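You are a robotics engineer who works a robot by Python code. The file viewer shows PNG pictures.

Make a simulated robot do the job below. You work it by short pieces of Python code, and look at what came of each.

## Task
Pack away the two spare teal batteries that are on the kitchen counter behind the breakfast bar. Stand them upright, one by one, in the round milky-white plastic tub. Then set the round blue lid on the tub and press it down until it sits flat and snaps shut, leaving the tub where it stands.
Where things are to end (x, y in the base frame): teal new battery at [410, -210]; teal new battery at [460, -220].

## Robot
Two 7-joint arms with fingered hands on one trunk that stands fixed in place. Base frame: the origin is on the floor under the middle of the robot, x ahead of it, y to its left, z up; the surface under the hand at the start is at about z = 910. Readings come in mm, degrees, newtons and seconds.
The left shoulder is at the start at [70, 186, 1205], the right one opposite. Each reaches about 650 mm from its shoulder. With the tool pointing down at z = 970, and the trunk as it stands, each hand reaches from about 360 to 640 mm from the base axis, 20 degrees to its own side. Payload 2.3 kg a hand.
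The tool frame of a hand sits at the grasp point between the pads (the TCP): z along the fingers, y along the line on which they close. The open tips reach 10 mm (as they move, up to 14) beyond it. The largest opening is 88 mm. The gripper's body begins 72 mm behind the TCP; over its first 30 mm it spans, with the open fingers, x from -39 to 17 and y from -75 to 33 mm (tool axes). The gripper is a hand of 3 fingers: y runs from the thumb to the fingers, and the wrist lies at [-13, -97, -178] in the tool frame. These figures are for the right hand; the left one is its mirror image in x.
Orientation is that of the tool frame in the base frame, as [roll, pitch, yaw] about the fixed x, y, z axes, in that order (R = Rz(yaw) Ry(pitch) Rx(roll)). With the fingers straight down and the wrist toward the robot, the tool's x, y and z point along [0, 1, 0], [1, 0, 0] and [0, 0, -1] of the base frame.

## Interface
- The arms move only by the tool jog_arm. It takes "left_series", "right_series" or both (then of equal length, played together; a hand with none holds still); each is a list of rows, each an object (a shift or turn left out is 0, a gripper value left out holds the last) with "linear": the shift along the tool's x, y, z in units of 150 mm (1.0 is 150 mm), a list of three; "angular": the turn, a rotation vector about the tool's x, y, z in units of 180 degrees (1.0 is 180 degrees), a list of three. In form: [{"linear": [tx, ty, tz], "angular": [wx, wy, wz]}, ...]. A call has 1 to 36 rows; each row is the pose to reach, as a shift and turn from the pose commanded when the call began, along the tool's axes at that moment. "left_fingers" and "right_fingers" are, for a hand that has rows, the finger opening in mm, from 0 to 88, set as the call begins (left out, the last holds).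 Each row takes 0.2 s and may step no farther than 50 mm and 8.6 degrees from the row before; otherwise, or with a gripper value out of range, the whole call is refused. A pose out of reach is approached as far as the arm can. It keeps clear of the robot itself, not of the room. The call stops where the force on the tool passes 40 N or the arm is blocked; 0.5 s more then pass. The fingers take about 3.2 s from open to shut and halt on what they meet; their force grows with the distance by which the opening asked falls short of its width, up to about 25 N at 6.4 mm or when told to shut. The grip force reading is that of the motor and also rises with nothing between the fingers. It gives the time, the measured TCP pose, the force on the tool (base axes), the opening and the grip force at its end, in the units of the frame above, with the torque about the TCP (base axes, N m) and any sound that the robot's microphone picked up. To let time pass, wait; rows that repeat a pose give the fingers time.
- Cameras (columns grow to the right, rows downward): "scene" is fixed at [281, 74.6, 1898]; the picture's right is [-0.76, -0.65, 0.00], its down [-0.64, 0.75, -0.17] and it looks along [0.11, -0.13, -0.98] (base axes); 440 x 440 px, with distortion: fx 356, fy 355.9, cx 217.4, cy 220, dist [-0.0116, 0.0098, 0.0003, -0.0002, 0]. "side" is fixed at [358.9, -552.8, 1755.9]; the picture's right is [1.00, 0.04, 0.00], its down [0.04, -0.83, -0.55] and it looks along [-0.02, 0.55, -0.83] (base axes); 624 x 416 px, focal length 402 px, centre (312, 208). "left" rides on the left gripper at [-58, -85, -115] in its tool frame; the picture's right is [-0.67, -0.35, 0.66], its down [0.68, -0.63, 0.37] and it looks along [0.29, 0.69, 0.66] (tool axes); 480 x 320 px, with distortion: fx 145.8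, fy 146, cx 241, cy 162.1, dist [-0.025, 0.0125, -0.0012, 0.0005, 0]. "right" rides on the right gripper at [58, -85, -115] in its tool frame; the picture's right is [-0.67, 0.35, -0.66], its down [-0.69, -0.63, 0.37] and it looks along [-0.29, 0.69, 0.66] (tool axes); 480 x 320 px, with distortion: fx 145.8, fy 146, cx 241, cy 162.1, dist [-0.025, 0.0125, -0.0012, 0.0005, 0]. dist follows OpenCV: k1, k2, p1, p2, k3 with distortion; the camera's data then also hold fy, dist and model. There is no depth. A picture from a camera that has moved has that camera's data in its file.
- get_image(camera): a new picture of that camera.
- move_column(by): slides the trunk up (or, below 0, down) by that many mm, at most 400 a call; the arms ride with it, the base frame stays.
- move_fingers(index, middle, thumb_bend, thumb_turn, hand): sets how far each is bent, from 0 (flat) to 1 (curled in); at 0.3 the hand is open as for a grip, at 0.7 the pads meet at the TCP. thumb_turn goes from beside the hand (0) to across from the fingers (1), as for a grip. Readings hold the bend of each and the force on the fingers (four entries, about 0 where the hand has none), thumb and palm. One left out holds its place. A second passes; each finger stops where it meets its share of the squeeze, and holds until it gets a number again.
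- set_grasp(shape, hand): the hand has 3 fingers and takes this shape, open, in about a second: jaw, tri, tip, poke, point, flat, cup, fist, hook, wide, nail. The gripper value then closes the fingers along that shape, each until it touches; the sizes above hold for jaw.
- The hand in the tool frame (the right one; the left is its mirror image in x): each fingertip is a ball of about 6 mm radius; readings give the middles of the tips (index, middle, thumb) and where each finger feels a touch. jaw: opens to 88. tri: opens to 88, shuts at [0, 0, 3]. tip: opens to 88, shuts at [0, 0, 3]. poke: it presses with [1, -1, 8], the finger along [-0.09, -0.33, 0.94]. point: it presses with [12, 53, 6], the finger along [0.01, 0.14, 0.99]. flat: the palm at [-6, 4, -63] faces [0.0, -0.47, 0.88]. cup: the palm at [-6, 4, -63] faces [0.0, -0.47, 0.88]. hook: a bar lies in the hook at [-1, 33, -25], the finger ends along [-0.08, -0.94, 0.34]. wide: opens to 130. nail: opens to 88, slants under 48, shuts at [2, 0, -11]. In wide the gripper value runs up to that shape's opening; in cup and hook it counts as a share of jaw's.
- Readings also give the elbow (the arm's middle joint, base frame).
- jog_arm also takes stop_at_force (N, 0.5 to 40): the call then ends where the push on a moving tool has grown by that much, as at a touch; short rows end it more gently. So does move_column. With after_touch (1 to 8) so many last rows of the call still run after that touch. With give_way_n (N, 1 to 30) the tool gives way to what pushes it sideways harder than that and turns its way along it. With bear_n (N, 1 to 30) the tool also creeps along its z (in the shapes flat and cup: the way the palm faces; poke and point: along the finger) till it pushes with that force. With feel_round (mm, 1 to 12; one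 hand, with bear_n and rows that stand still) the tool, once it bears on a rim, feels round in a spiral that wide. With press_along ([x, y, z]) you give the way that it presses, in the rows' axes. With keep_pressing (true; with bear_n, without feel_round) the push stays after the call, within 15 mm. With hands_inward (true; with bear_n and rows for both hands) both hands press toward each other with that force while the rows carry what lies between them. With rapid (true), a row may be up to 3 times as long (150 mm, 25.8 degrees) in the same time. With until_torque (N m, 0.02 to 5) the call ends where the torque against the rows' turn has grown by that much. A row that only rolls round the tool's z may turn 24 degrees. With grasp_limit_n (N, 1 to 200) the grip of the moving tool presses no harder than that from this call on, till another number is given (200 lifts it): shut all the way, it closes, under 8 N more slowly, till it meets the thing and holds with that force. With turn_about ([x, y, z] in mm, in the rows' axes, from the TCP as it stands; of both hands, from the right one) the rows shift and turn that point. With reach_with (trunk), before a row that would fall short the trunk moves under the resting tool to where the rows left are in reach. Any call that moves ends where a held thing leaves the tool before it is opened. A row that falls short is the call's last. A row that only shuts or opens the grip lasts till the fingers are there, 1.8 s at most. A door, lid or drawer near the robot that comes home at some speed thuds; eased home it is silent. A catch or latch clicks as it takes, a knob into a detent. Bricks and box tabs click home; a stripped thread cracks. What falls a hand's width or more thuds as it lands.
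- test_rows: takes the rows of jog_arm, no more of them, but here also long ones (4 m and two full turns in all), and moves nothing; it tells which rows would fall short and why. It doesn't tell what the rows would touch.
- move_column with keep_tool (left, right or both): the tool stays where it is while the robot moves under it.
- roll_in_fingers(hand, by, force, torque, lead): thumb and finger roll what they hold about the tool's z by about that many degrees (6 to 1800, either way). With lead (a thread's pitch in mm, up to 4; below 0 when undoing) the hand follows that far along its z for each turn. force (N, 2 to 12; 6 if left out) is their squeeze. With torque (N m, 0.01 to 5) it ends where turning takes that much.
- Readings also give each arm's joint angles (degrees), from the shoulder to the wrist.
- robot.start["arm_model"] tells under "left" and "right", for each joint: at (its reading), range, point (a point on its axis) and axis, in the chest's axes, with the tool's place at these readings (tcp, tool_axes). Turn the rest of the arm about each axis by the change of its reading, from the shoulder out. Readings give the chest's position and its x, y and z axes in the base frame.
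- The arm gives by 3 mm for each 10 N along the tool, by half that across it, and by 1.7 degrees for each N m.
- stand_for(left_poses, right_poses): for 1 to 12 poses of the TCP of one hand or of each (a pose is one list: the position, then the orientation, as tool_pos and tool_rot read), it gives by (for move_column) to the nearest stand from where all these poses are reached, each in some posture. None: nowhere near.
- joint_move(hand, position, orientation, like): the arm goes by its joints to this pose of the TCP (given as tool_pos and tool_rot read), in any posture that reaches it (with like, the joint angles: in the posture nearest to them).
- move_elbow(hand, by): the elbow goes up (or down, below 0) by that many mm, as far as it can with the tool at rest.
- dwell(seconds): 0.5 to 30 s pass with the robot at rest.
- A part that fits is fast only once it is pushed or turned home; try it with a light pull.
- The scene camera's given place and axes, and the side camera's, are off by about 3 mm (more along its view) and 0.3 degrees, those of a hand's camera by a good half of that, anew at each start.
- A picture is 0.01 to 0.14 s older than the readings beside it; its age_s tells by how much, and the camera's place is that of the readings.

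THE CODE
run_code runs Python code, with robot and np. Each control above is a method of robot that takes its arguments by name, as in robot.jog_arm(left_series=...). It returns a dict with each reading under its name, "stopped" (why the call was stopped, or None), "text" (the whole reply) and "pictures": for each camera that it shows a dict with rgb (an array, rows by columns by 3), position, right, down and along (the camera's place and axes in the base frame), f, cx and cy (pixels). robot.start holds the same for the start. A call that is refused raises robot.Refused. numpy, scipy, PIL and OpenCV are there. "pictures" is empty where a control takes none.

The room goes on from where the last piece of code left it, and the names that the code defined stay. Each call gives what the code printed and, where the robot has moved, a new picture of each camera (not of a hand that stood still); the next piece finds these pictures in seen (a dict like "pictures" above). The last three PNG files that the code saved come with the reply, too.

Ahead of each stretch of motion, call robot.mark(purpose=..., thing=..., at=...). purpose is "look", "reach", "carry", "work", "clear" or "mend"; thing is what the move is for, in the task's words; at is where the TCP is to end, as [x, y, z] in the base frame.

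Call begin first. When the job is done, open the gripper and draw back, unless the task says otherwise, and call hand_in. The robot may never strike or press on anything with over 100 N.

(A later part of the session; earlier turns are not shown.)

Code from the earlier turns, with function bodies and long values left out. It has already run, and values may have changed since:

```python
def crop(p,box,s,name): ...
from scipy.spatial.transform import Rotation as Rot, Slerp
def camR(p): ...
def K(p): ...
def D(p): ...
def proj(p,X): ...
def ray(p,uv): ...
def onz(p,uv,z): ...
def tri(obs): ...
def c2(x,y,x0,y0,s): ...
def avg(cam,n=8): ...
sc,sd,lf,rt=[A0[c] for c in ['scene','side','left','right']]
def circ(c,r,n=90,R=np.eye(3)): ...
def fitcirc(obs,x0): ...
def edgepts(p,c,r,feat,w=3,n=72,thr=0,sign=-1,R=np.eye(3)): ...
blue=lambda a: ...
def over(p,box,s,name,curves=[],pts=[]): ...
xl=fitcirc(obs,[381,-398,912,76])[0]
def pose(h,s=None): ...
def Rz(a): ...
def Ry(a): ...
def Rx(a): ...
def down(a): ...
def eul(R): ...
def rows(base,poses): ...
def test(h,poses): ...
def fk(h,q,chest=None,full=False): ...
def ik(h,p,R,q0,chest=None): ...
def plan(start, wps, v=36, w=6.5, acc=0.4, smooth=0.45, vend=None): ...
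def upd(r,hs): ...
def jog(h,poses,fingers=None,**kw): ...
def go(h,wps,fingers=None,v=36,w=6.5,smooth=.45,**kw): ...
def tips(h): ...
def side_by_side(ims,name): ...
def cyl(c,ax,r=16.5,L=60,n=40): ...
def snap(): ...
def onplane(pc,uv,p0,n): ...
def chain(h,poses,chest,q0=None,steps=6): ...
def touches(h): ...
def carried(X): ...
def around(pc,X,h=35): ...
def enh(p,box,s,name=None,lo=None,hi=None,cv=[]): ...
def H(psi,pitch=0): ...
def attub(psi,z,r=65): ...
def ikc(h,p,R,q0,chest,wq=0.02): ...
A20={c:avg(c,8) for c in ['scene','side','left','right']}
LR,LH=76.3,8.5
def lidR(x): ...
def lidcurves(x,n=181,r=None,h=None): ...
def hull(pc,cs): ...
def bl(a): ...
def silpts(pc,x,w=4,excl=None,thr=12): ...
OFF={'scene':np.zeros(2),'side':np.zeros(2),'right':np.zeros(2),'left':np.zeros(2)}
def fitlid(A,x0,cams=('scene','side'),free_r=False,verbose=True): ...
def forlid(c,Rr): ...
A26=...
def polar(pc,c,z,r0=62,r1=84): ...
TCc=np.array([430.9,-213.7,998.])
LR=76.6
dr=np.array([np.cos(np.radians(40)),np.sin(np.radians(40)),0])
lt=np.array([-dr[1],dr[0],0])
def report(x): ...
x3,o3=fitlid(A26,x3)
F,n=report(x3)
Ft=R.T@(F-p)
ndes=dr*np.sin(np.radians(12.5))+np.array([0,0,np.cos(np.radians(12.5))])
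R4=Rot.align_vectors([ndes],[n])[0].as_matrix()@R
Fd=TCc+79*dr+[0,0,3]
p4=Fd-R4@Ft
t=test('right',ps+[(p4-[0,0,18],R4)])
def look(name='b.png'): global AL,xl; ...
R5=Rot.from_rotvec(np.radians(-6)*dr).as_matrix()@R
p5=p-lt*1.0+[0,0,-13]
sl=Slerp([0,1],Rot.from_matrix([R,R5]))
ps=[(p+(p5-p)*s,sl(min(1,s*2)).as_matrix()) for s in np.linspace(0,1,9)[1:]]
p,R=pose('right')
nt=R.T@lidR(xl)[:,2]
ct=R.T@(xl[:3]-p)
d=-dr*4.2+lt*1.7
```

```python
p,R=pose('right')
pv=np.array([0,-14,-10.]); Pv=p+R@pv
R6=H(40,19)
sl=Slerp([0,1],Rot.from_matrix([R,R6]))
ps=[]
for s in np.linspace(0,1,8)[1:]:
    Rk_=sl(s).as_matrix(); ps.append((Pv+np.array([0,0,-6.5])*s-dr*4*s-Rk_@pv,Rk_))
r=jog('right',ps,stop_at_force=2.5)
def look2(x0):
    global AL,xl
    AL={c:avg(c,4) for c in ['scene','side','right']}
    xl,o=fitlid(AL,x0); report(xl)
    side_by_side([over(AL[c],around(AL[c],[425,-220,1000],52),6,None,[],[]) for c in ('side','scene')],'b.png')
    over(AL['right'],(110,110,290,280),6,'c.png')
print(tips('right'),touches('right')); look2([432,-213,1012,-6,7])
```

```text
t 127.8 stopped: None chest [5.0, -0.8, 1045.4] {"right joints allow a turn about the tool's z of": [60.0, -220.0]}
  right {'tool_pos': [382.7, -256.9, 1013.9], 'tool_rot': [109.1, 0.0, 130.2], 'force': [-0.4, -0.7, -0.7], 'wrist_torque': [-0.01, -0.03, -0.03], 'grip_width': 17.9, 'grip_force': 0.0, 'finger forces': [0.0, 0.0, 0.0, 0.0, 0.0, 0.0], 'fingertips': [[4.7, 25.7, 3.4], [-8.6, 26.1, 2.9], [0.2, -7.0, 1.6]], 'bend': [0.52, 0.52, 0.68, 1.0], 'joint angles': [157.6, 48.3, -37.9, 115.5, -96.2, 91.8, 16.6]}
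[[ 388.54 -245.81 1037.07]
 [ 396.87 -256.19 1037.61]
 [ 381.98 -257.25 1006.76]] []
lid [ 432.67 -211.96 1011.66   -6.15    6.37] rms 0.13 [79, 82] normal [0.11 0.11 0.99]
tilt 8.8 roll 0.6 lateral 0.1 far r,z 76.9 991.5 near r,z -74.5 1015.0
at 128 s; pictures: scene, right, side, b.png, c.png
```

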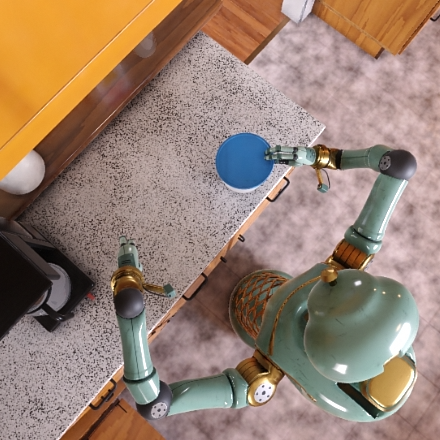

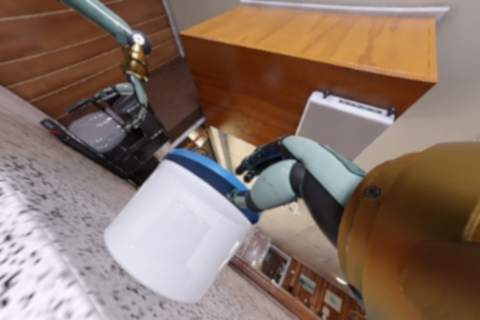

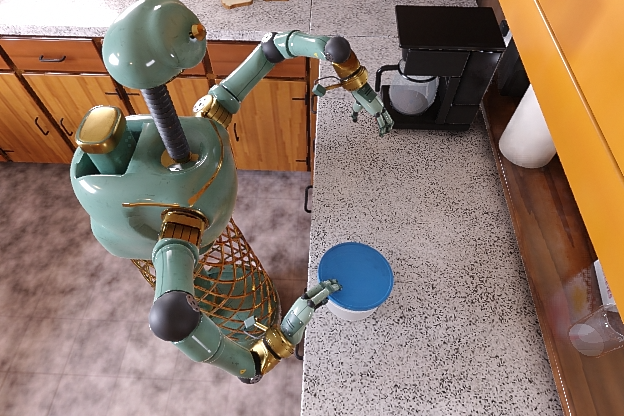

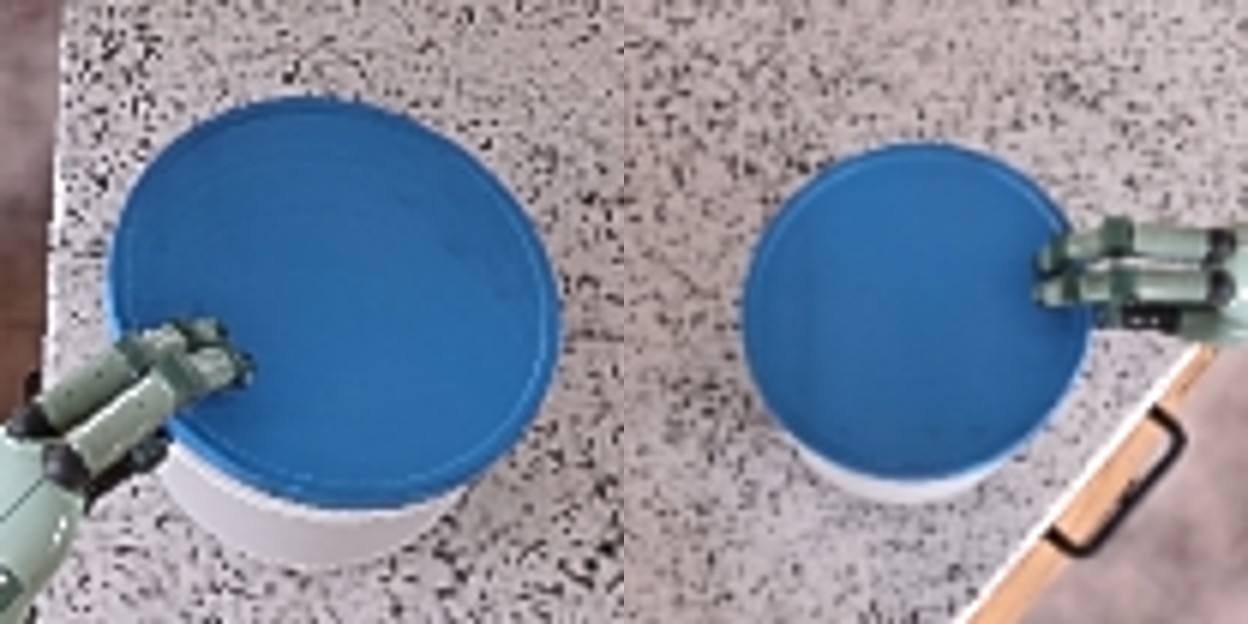

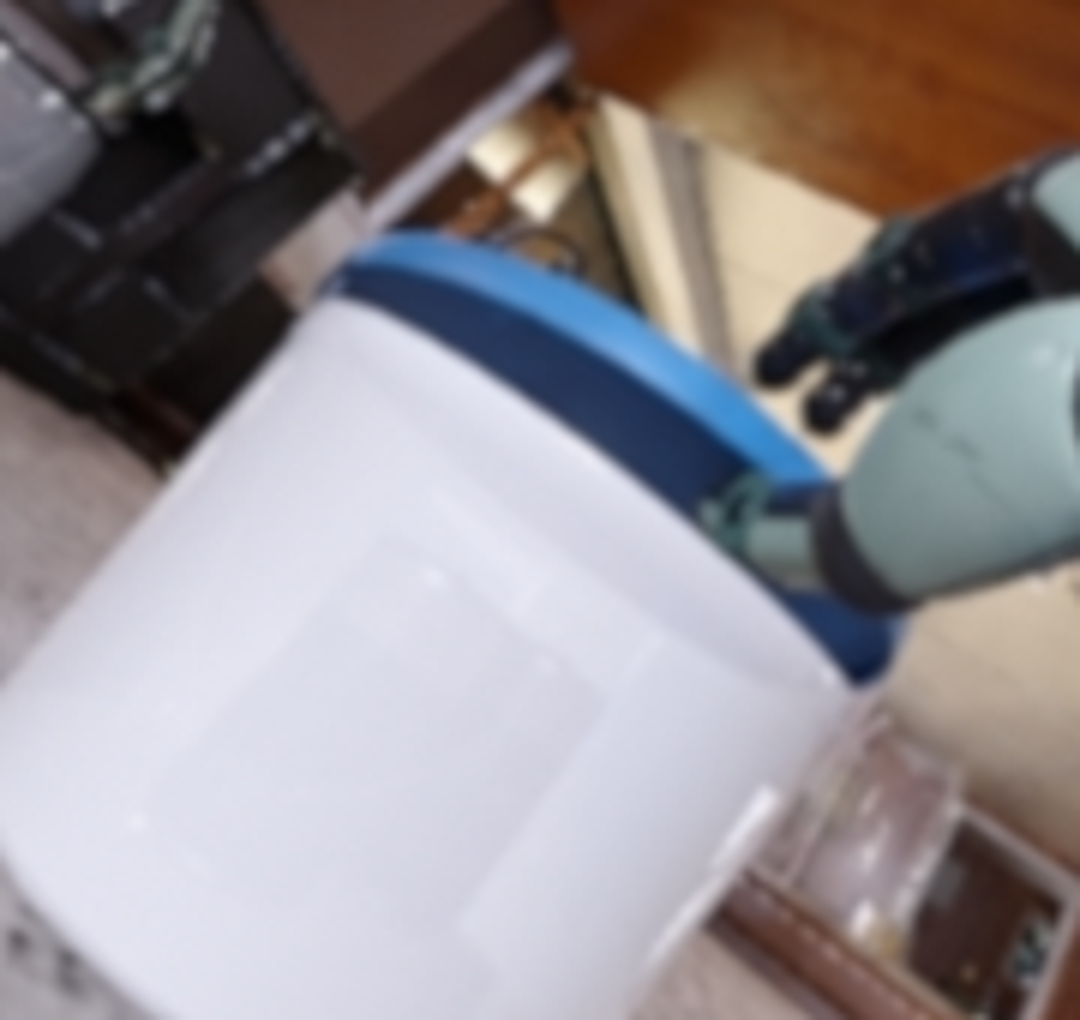

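```python
p,R=pose('right')
robot.mark(purpose='clear',thing='round blue lid',at=(p-dr*28-[0,0,12]).round().tolist())
ps=[(p-dr*b-[0,0,d],R) for b,d in [(2,0),(5,.5),(8,1),(11,1.7),(14,2.5),(17,4),(20,6.5),(23,9),(26,11),(28,12)]]
r=jog('right',ps,stop_at_force=3)
look2([431,-213.5,1002,0,0]); print(r['text'][-400:])
```

```text
t 130.2 stopped: None chest [5.2, -0.5, 1045.5] {"right joints allow a turn about the tool's z of": [60.0, -210.0]}
  right {'tool_pos': [361.0, -276.4, 1003.0], 'tool_rot': [108.9, 0.1, 130.2], 'force': [0.4, 0.1, 0.4], 'wrist_torque': [0.01, 0.0, 0.01], 'grip_width': 17.9, 'grip_force': 0.1, 'finger forces': [0.0, 0.2, 0.1, 0.0, 0.0, 0.0], 'fingertips': [[4.7, 25.7, 3.4], [-8.6, 26.1, 2.9], [0.2, -7.0, 1.6]], 'bend': [0.52, 0.52, 0.68, 1.0], 'joint angles': [157.9, 50.6, -44.5, 113.5, -100.5, 96.9, 16.5]}
lid [ 431.49 -213.45 1007.38   -0.06    0.26] rms 0.18 [83, 85] normal [0. 0. 1.]
tilt 0.2 roll -0.1 lateral -0.2 far r,z 77.2 998.6 near r,z -76.0 999.2
right_fingertips: [[4.7, 25.7, 3.4], [-8.6, 26.1, 2.9], [0.2, -7.0, 1.6]]
right_joint angles: [157.9, 50.6, -44.5, 113.5, -100.5, 96.9, 16.5]
right_elbow: [134.8, -372.8, 1160.3]
right joints allow a turn about the tool's z of: [60.0, -210.0]
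trunk travel left (down, up): [-604.0, 236.0]
chest position: [5.2, -0.5, 1045.5]
chest axes: [[1.0, 0.0, -0.004], [0.0, 1.0, 0.0012], [0.004, -0.0012, 1.0]]
at 130 s; pictures: scene, right, side, b.png, c.png
```

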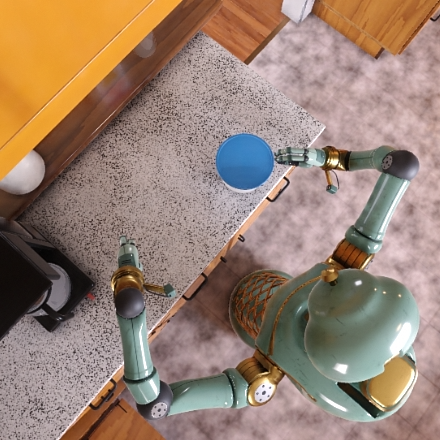

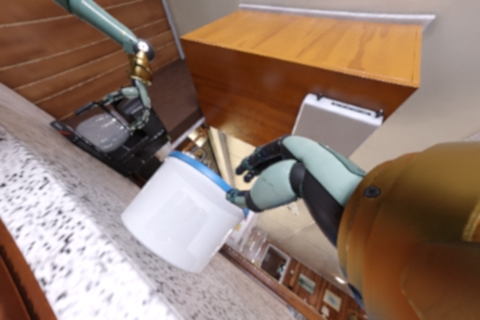

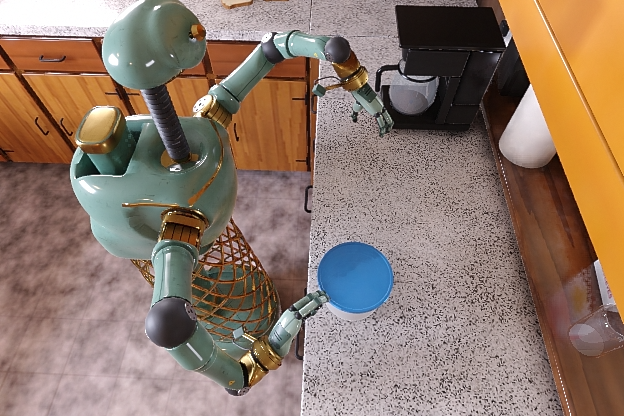

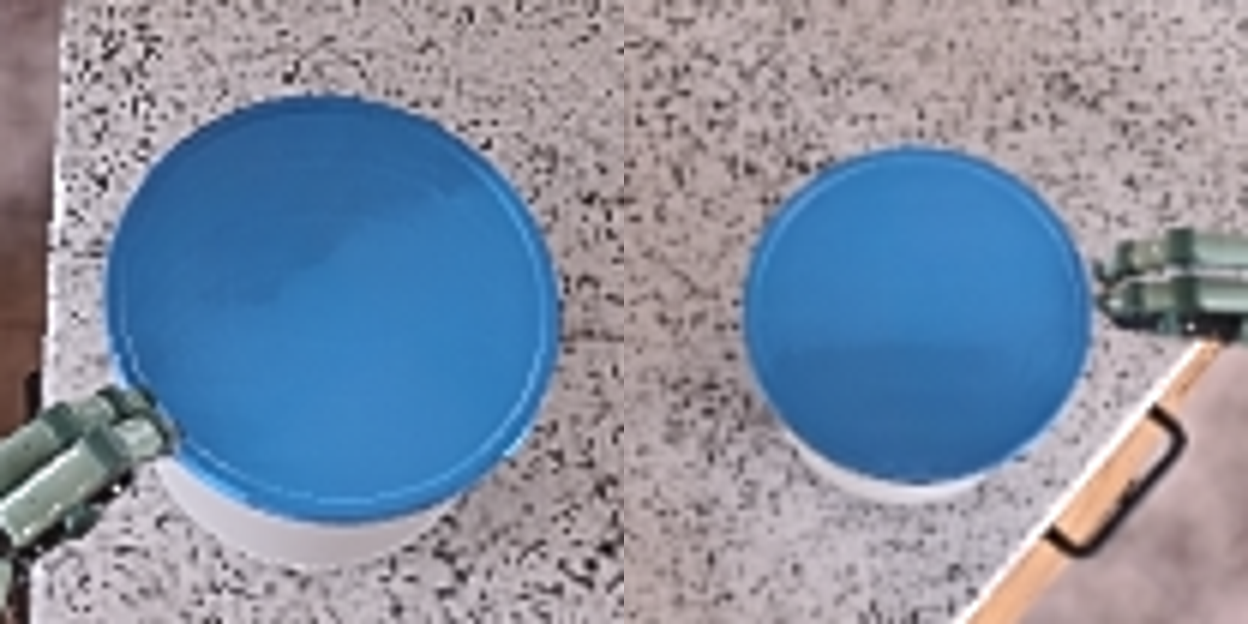

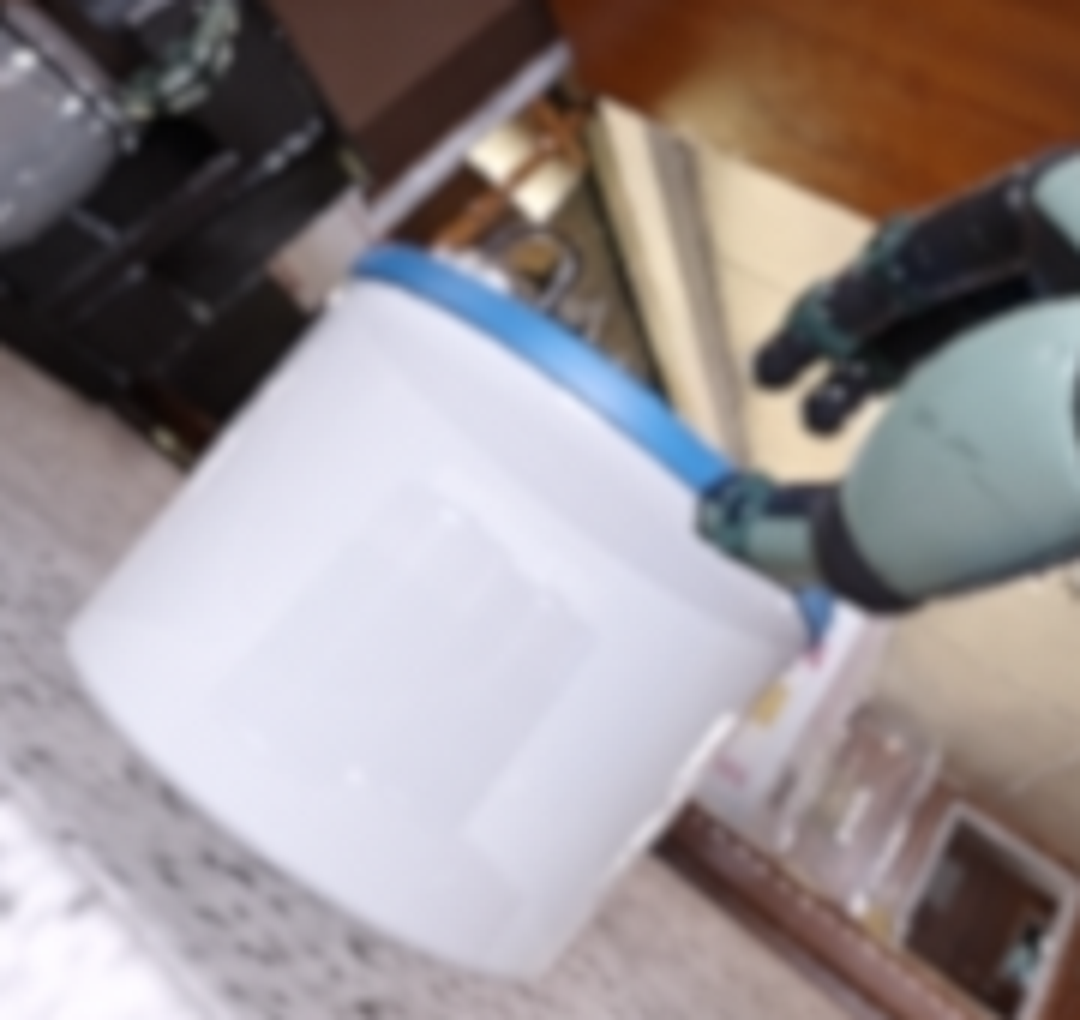

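```python
x_before=xl.copy(); AB=AL
robot.mark(purpose='reach',thing='round blue lid',at=[431,-215,1015])
p,R=pose('right'); Rp=down(40)
W=[(p-dr*4+[0,0,42],H(40,35)),([400,-240,1050],H(40,62)),([431,-215,1032],Rp)]
ps=plan(pose('right'),W,v=26,w=7.5); t=test('right',ps+[([431,-215,990],Rp)]); print(t)
if t.startswith('every'):
    r=jog('right',ps,fingers=0,grasp_limit_n=200)
    p,R=pose('right')
    r=jog('right',[([431,-215,z],Rp) for z in np.arange(p[2]-3,1006,-3)],stop_at_force=3)
```

```text
every row is in reach
right fingertips at the last pose, as now bent (base frame): [[449.0, -195.0, 984.0], [458.0, -206.0, 985.0], [427.0, -220.0, 987.0]]
t 133.6 stopped: None chest [5.1, 0.5, 1046.8] {"right joints allow a turn about the tool's z of": [0.0, -60.0]}
  right {'tool_pos': [432.3, -216.0, 1031.5], 'tool_rot': [-179.7, -0.1, 129.7], 'force': [-0.4, -1.3, -0.4], 'wrist_torque': [0.02, 0.04, 0.03], 'grip_width': 0.0, 'grip_force': 3.5, 'finger forces': [0.1, 0.0, 0.1, 0.0, 0.0, 0.0], 'fingertips': [[5.1, 3.9, 4.0], [-9.4, 5.0, 4.1], [-1.2, -3.2, 2.6]], 'bend': [0.69, 0.7, 0.7, 1.0], 'joint angles': [147.4, -14.5, -47.8, 87.9, -108.9, 79.3, 87.3]}
t 135.4 stopped: stopped in row 7 (right hand): the force on the tool changed by as much as was asked; the commanded pose now lies on the row's line, as far along as the tool got chest [5.4, 0.3, 1046.8] {"right joints allow a turn about the tool's z of": [0.0, -60.0], 'stopped in row 7 (right hand)': "the force on the tool changed by as much as was asked; the commanded pose now lies on the row's line, as far along as the tool got"}
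  right {'tool_pos': [432.8, -214.3, 1016.5], 'tool_rot': [180.0, -0.1, 130.1], 'force': [0.2, -0.3, -0.2], 'wrist_torque': [-0.01, 0.02, 0.04], 'grip_width': 0.0, 'grip_force': 25.0, 'finger forces': [0.0, 0.0, 0.0, 0.0, 0.1, 0.0], 'fingertips': [[4.7, -1.1, 2.8], [-8.3, 5.4, 3.2], [-2.4, 4.1, 0.5]], 'bend': [0.71, 0.7, 0.7, 1.0], 'joint angles': [146.7, -15.0, -46.8, 91.1, -107.4, 77.3, 84.0]}
at 135 s; pictures: scene, right, side
```

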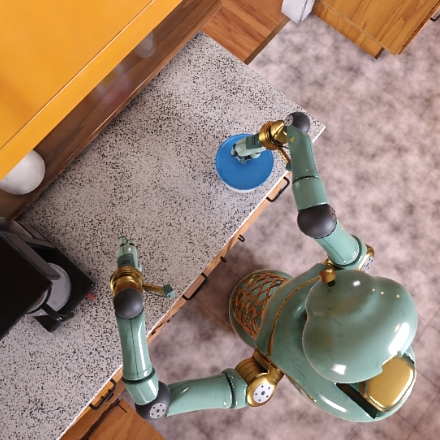

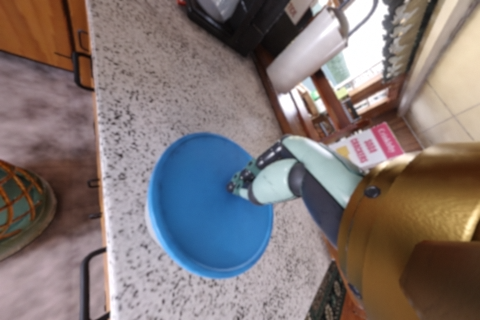

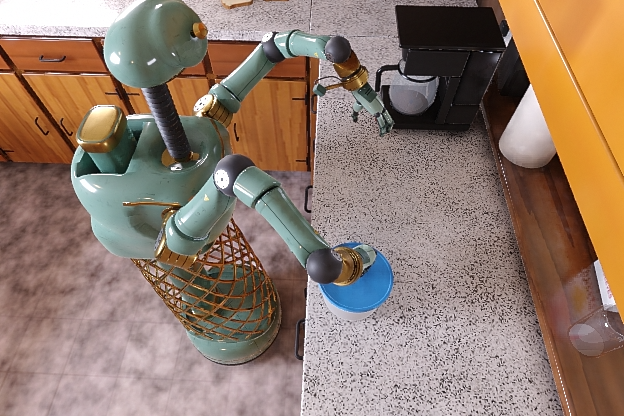

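```python
robot.mark(purpose='work',thing='round blue lid',at=[431,-215,1005])
p,R=pose('right')
r=jog('right',[([431.5,-214.7,p[2]],Rp)]*10,bear_n=25)
print(r['text'][-600:]); print(tips('right'),touches('right'))
look2([431,-213.5,1003,0,0])
```

```text
t 137.9 stopped: None chest [0.5, 6.4, 1046.5] {'left_mean force': [0.1, 0.05, 0.0], 'right_mean force': [3.88, 3.32, 22.51], 'right_touch': [[3.0, 1.1, 0.3], [-7.1, 1.4, 2.8], [-0.1, 6.6, -1.0]], "right joints allow a turn about the tool's z of": [0.0, -70.0]}
  right {'tool_pos': [429.8, -211.1, 1012.1], 'tool_rot': [179.4, 0.4, 130.1], 'force': [2.3, 6.3, 23.8], 'wrist_torque': [0.04, -0.09, -0.03], 'grip_width': 0.0, 'grip_force': 24.9, 'finger forces': [6.3, 21.4, 0.1, 0.0, 28.3, 0.1], 'fingertips': [[5.8, -2.1, -0.4], [-9.3, 0.5, -0.4], [-0.5, 9.8, -1.7]], 'bend': [0.74, 0.73, 0.7, 1.0], 'joint angles': [145.7, -14.0, -46.5, 91.8, -106.3, 76.4, 82.1]}
_grip_force: 24.9
right_shape: jaw
right_bend: [0.74, 0.73, 0.7, 1.0]
right_finger forces: [6.3, 21.4, 0.1, 0.0, 28.3, 0.1]
right_fingertips: [[5.8, -2.1, -0.4], [-9.3, 0.5, -0.4], [-0.5, 9.8, -1.7]]
right_touch: [[3.0, 1.1, 0.3], [-7.1, 1.4, 2.8], [-0.1, 6.6, -1.0]]
right_joint angles: [145.7, -14.0, -46.5, 91.8, -106.3, 76.4, 82.1]
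right_elbow: [210.6, -148.3, 1223.6]
right joints allow a turn about the tool's z of: [0.0, -70.0]
trunk travel left (down, up): [-604.0, 236.0]
chest position: [0.5, 6.4, 1046.5]
chest axes: [[1.0, -0.0001, -0.0009], [0.0001, 1.0, -0.0066], [0.0009, 0.0066, 1.0]]
[[ 424.45 -208.02 1012.44]
 [ 436.17 -217.89 1012.57]
 [ 437.6  -205.17 1013.91]] [array([ 428.71, -208.1 , 1011.79]), array([ 435.48, -215.63, 1009.36]), array([ 434.9 , -206.93, 1013.17])]
lid [ 430.85 -212.82 1007.2    -3.66    1.98] rms 0.16 [80, 67] normal [0.03 0.06 1.  ]
tilt 3.9 roll 1.5 lateral 0.5 far r,z 76.4 993.6 near r,z -76.5 1003.9
at 138 s; pictures: scene, right, side, b.png, c.png
```

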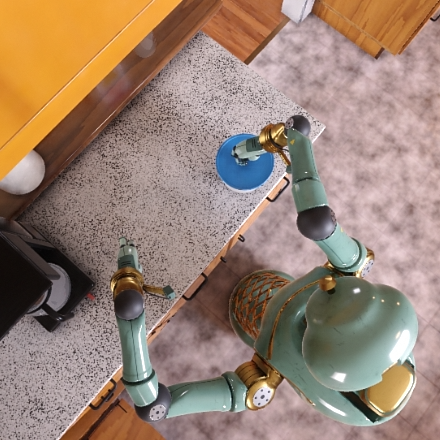

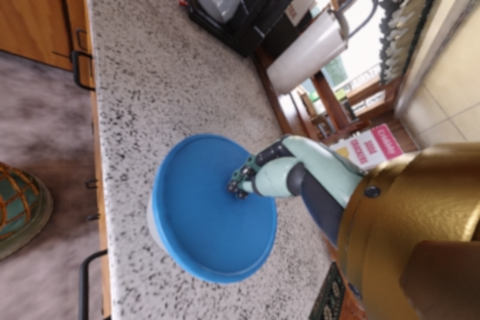

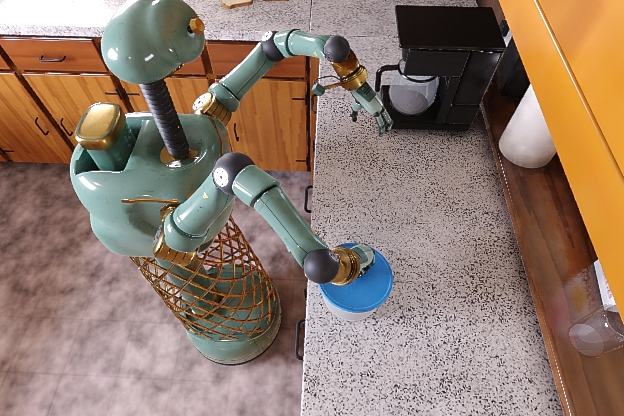

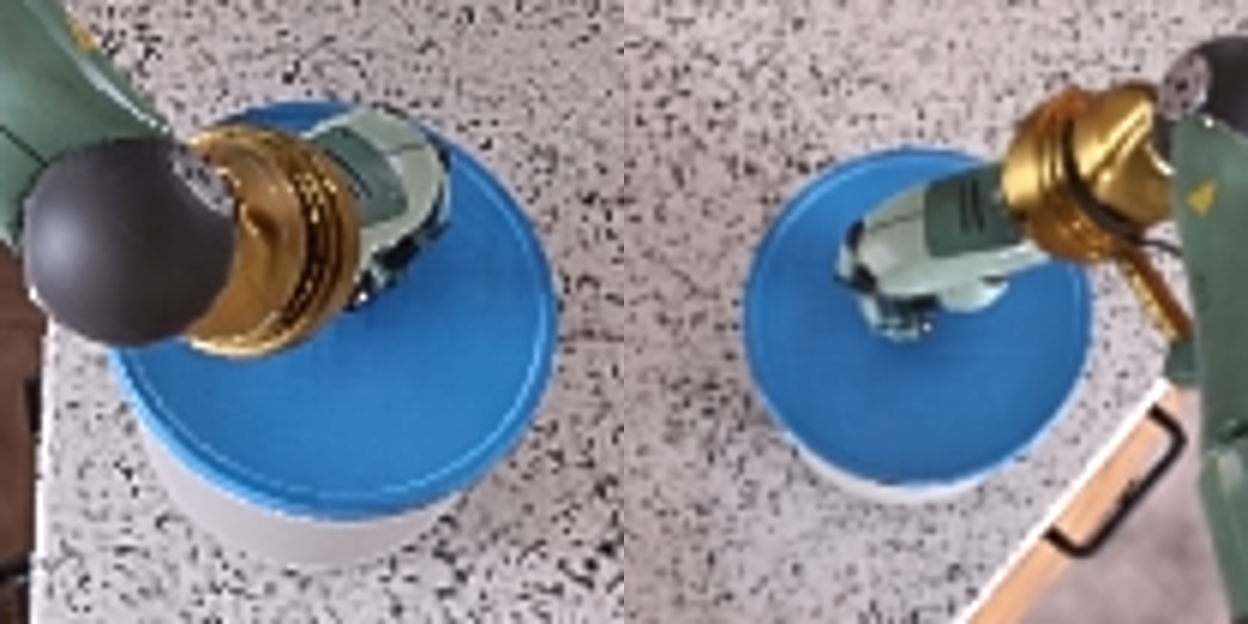

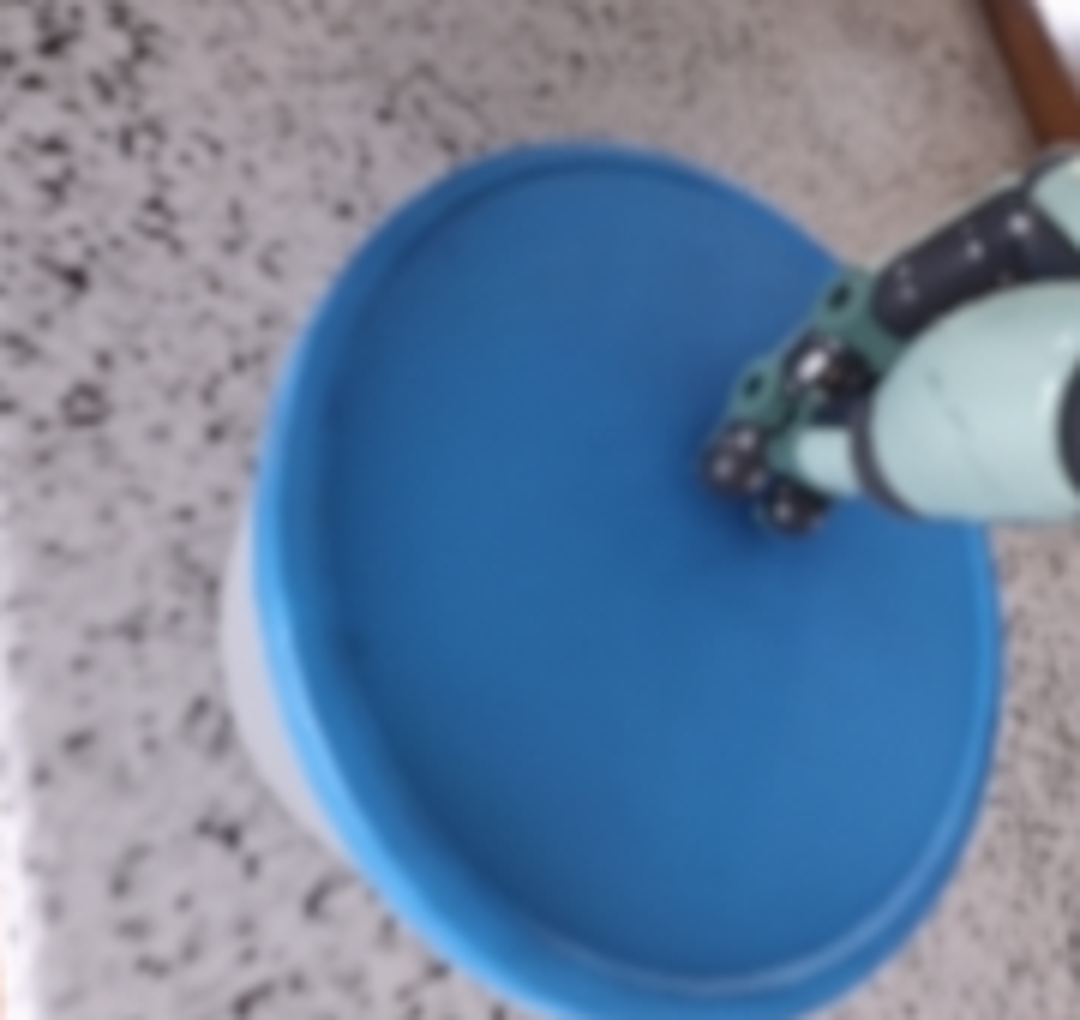

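```python
print(r['text'])
p,R=pose('right')
r=upd(robot.jog_arm(right_series=[dict(linear=[0,0,-z/150]) for z in (3,7,11,15,18)]),['right'])
look2(xl)
```

```text
clock: 137.9
left_tool_pos: [463.7, 165.0, 1047.3]
left_tool_rot: [-179.9, -7.3, 56.7]
left_force: [0.3, 0.3, 0.7]
left_mean force: [0.1, 0.05, 0.0]
left_wrist_torque: [0.01, 0.0, -0.01]
left_grip_width: 66.5
left_grip_force: 0.1
left_shape: jaw
left_bend: [0.4, 0.4, 0.39, 0.99]
left_finger forces: [0.0, 0.0, 0.0, 0.1, 0.0, 0.0]
left_fingertips: [[-5.4, 38.7, 3.3], [9.5, 38.3, 3.4], [-0.3, -40.0, 2.6]]
left_joint angles: [122.9, 42.9, 85.9, 84.7, 99.5, 75.2, -171.4]
left_elbow: [225.1, 326.8, 1146.2]
right_tool_pos: [429.8, -211.1, 1012.1]
right_tool_rot: [179.4, 0.4, 130.1]
right_force: [2.3, 6.3, 23.8]
right_mean force: [3.88, 3.32, 22.51]
right_wrist_torque: [0.04, -0.09, -0.03]
right_grip_width: 0.0
right_grip_force: 24.9
right_shape: jaw
right_bend: [0.74, 0.73, 0.7, 1.0]
right_finger forces: [6.3, 21.4, 0.1, 0.0, 28.3, 0.1]
right_fingertips: [[5.8, -2.1, -0.4], [-9.3, 0.5, -0.4], [-0.5, 9.8, -1.7]]
right_touch: [[3.0, 1.1, 0.3], [-7.1, 1.4, 2.8], [-0.1, 6.6, -1.0]]
right_joint angles: [145.7, -14.0, -46.5, 91.8, -106.3, 76.4, 82.1]
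right_elbow: [210.6, -148.3, 1223.6]
right joints allow a turn about the tool's z of: [0.0, -70.0]
trunk travel left (down, up): [-604.0, 236.0]
chest position: [0.5, 6.4, 1046.5]
chest axes: [[1.0, -0.0001, -0.0009], [0.0001, 1.0, -0.0066], [0.0009, 0.0066, 1.0]]
t 139.4 stopped: None chest [5.8, 1.4, 1046.4] {"right joints allow a turn about the tool's z of": [0.0, -60.0]}
  right {'tool_pos': [430.7, -213.8, 1020.8], 'tool_rot': [180.0, 0.0, 130.1], 'force': [0.2, -0.6, -0.4], 'wrist_torque': [0.0, -0.01, 0.03], 'grip_width': 0.0, 'grip_force': 3.1, 'finger forces': [0.0, 0.0, 0.0, 0.1, 0.1, 0.0], 'fingertips': [[4.8, -4.4, -0.2], [-8.8, -2.9, -2.2], [-2.1, 10.2, -1.9]], 'bend': [0.74, 0.74, 0.7, 1.0], 'joint angles': [147.1, -15.0, -47.2, 90.6, -107.8, 78.1, 84.6]}
lid [ 430.75 -213.76 1007.86   -3.07    2.07] rms 0.14 [82, 62] normal [0.04 0.05 1.  ]
tilt 3.6 roll 1.0 lateral -0.1 far r,z 75.8 994.6 near r,z -77.1 1004.1
at 139 s; pictures: scene, right, side, b.png, c.png
```

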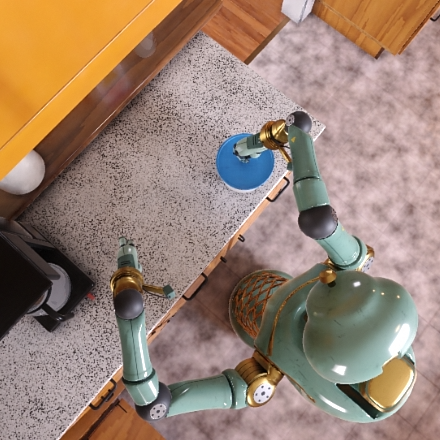

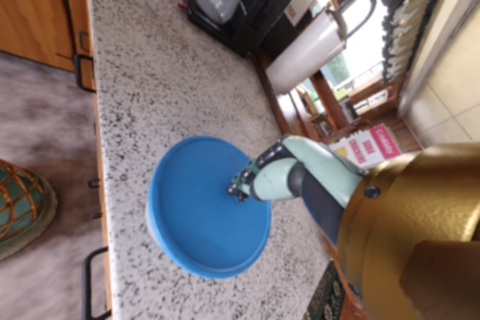

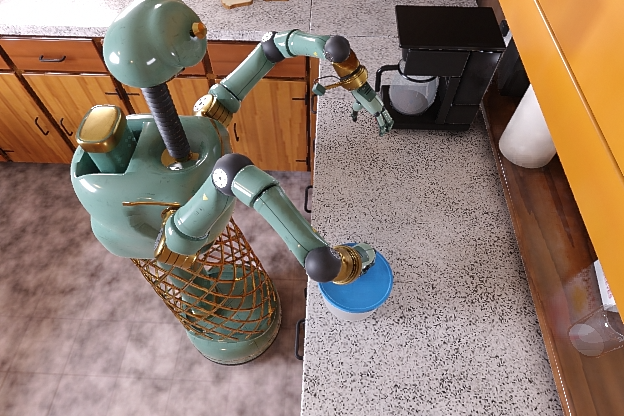

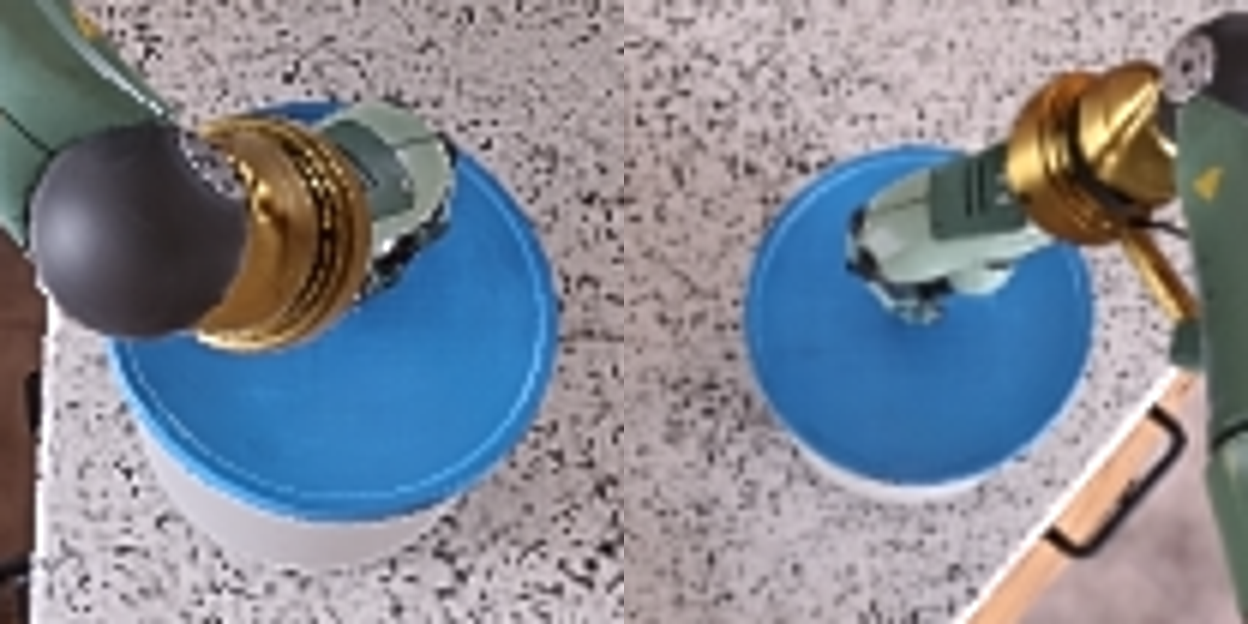

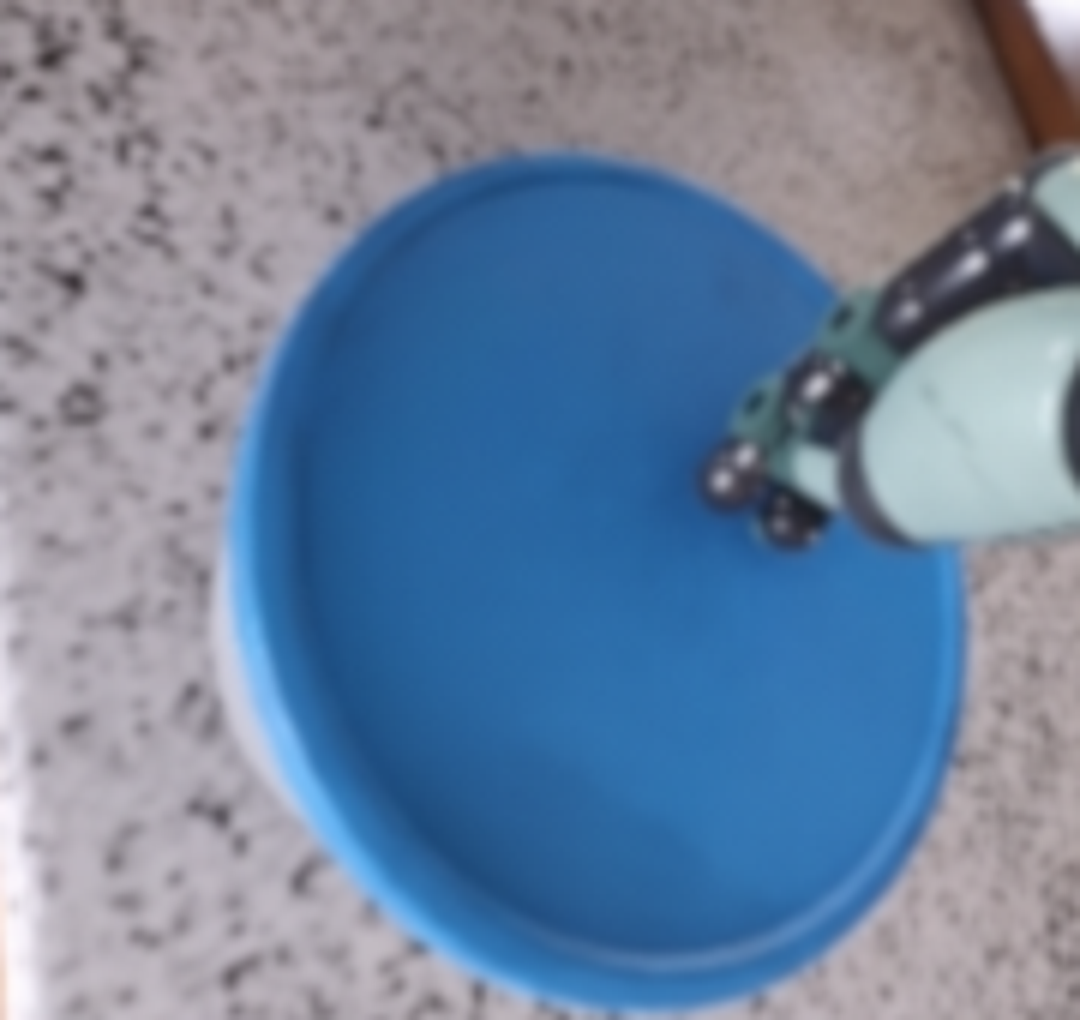

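```python
xr,_=fitlid(AL,xl,('right',)); report(xr)
xr2,_=fitlid(AL,xl,('right',),free_r=True)
print(AL['right']['position'])
Rq=down(52)
r=go('right',[([430,-215.5,1024],Rq)],fingers=64,w=2.2)
AL={c:avg(c,4) for c in ['scene','side','right']}
xr,o=fitlid(AL,xr,('right',)); report(xr)
xl,_=fitlid(AL,xl); report(xl)
side_by_side([over(AL[c],around(AL[c],[430,-214,1010],36),9,None,[circ(xl[:3],1,8)],proj(AL[c],tips('right'))) for c in ('side','scene')],'b.png')
over(AL['right'],(130,110,300,290),6,'c.png',lidcurves(xr,90)+[tips('right'),circ(xr[:3],1,8)],o['right'])
```

```text
lid [ 434.57 -216.76 1002.27   -3.1     2.39] rms 0.11 [80] normal [0.04 0.05 1.  ]
tilt 3.8 roll 0.8 lateral -4.8 far r,z 76.7 988.7 near r,z -76.1 998.9
Traceback (most recent call last):
  File "code63", line 3, in <module>
    xr2,_=fitlid(AL,xl,('right',),free_r=True)
          ~~~~~~^^^^^^^^^^^^^^^^^^^^^^^^^^^^^^
  File "code52", line 38, in fitlid
    s=least_squares(lambda d:res(y0+d),np.zeros(len(y0)),loss='cauchy',f_scale=.3,x_scale=1.,jac='3-point'); x=y0+s.x
  File "code52", line 38, in <lambda>
    s=least_squares(lambda d:res(y0+d),np.zeros(len(y0)),loss='cauchy',f_scale=.3,x_scale=1.,jac='3-point'); x=y0+s.x
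                             ~~~^^^^^^
  File "code52", line 35, in res
    Hh,_=hull(A[c],lidcurves(y,r=y[5] if free_r else None)); o.append(((pts-OFF[c])@Hh.equations[:,:2].T+Hh.equations[:,2]).max(1))
                                                                        ~~~^~~~~~~
ValueError: operands could not be broadcast together with shapes (0,) (2,)
at 139 s; pictures: none, as the robot has not moved
```

```python
Rq=down(52)
r=go('right',[([430.5,-217,1024],Rq)],fingers=64,w=2.0)
AL={c:avg(c,4) for c in ['scene','side','right']}
xr,o=fitlid(AL,xr,('right',)); report(xr)
xl,_=fitlid(AL,xl); report(xl)
cp=AL['right']['position']; xs=cp+(xr[:3]-cp)*(1007.6-cp[2])/(xr[2]-cp[2]); print(xs,tips('right'))
side_by_side([over(AL[c],around(AL[c],[430,-214,1010],36),9,None,[circ(xl[:3],1,8)],proj(AL[c],tips('right'))) for c in ('side','scene')],'b.png')
over(AL['right'],(130,110,300,290),6,'c.png',lidcurves(xr,90)+[tips('right'),circ(xr[:3],1,8)],o['right'])
```

```text
9 rows
t 141.5 stopped: None chest [6.1, 1.2, 1046.4] {"right joints allow a turn about the tool's z of": [20.0, -50.0]}
  right {'tool_pos': [431.4, -217.6, 1023.0], 'tool_rot': [-179.9, -0.1, 141.9], 'force': [-0.2, 0.3, -1.1], 'wrist_torque': [0.01, -0.02, 0.0], 'grip_width': 64.8, 'grip_force': 0.1, 'finger forces': [0.0, 0.1, 0.0, 0.1, 0.0, 0.1], 'fingertips': [[4.9, 37.9, 3.3], [-8.4, 38.6, 2.5], [0.3, -38.1, 2.5]], 'bend': [0.4, 0.41, 0.4, 0.99], 'joint angles': [144.8, -9.5, -45.9, 82.5, -111.6, 84.4, 78.4]}
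lid [ 433.83 -215.85 1003.36   -3.17    2.35] rms 0.1 [75] normal [0.04 0.06 1.  ]
tilt 3.8 roll 0.9 lateral -3.7 far r,z 76.7 989.8 near r,z -76.1 1000.0
lid [ 430.79 -213.83 1007.47   -3.64    1.68] rms 0.15 [87, 64] normal [0.03 0.06 1.  ]
tilt 3.6 roll 1.7 lateral -0.3 far r,z 75.7 994.1 near r,z -77.1 1003.8
[ 430.64 -216.93 1007.6 ] [[ 450.92 -184.75 1019.64]
 [ 461.82 -192.41 1020.42]
 [ 407.65 -247.4  1020.57]]
at 141 s; pictures: scene, right, side, b.png, c.png
```

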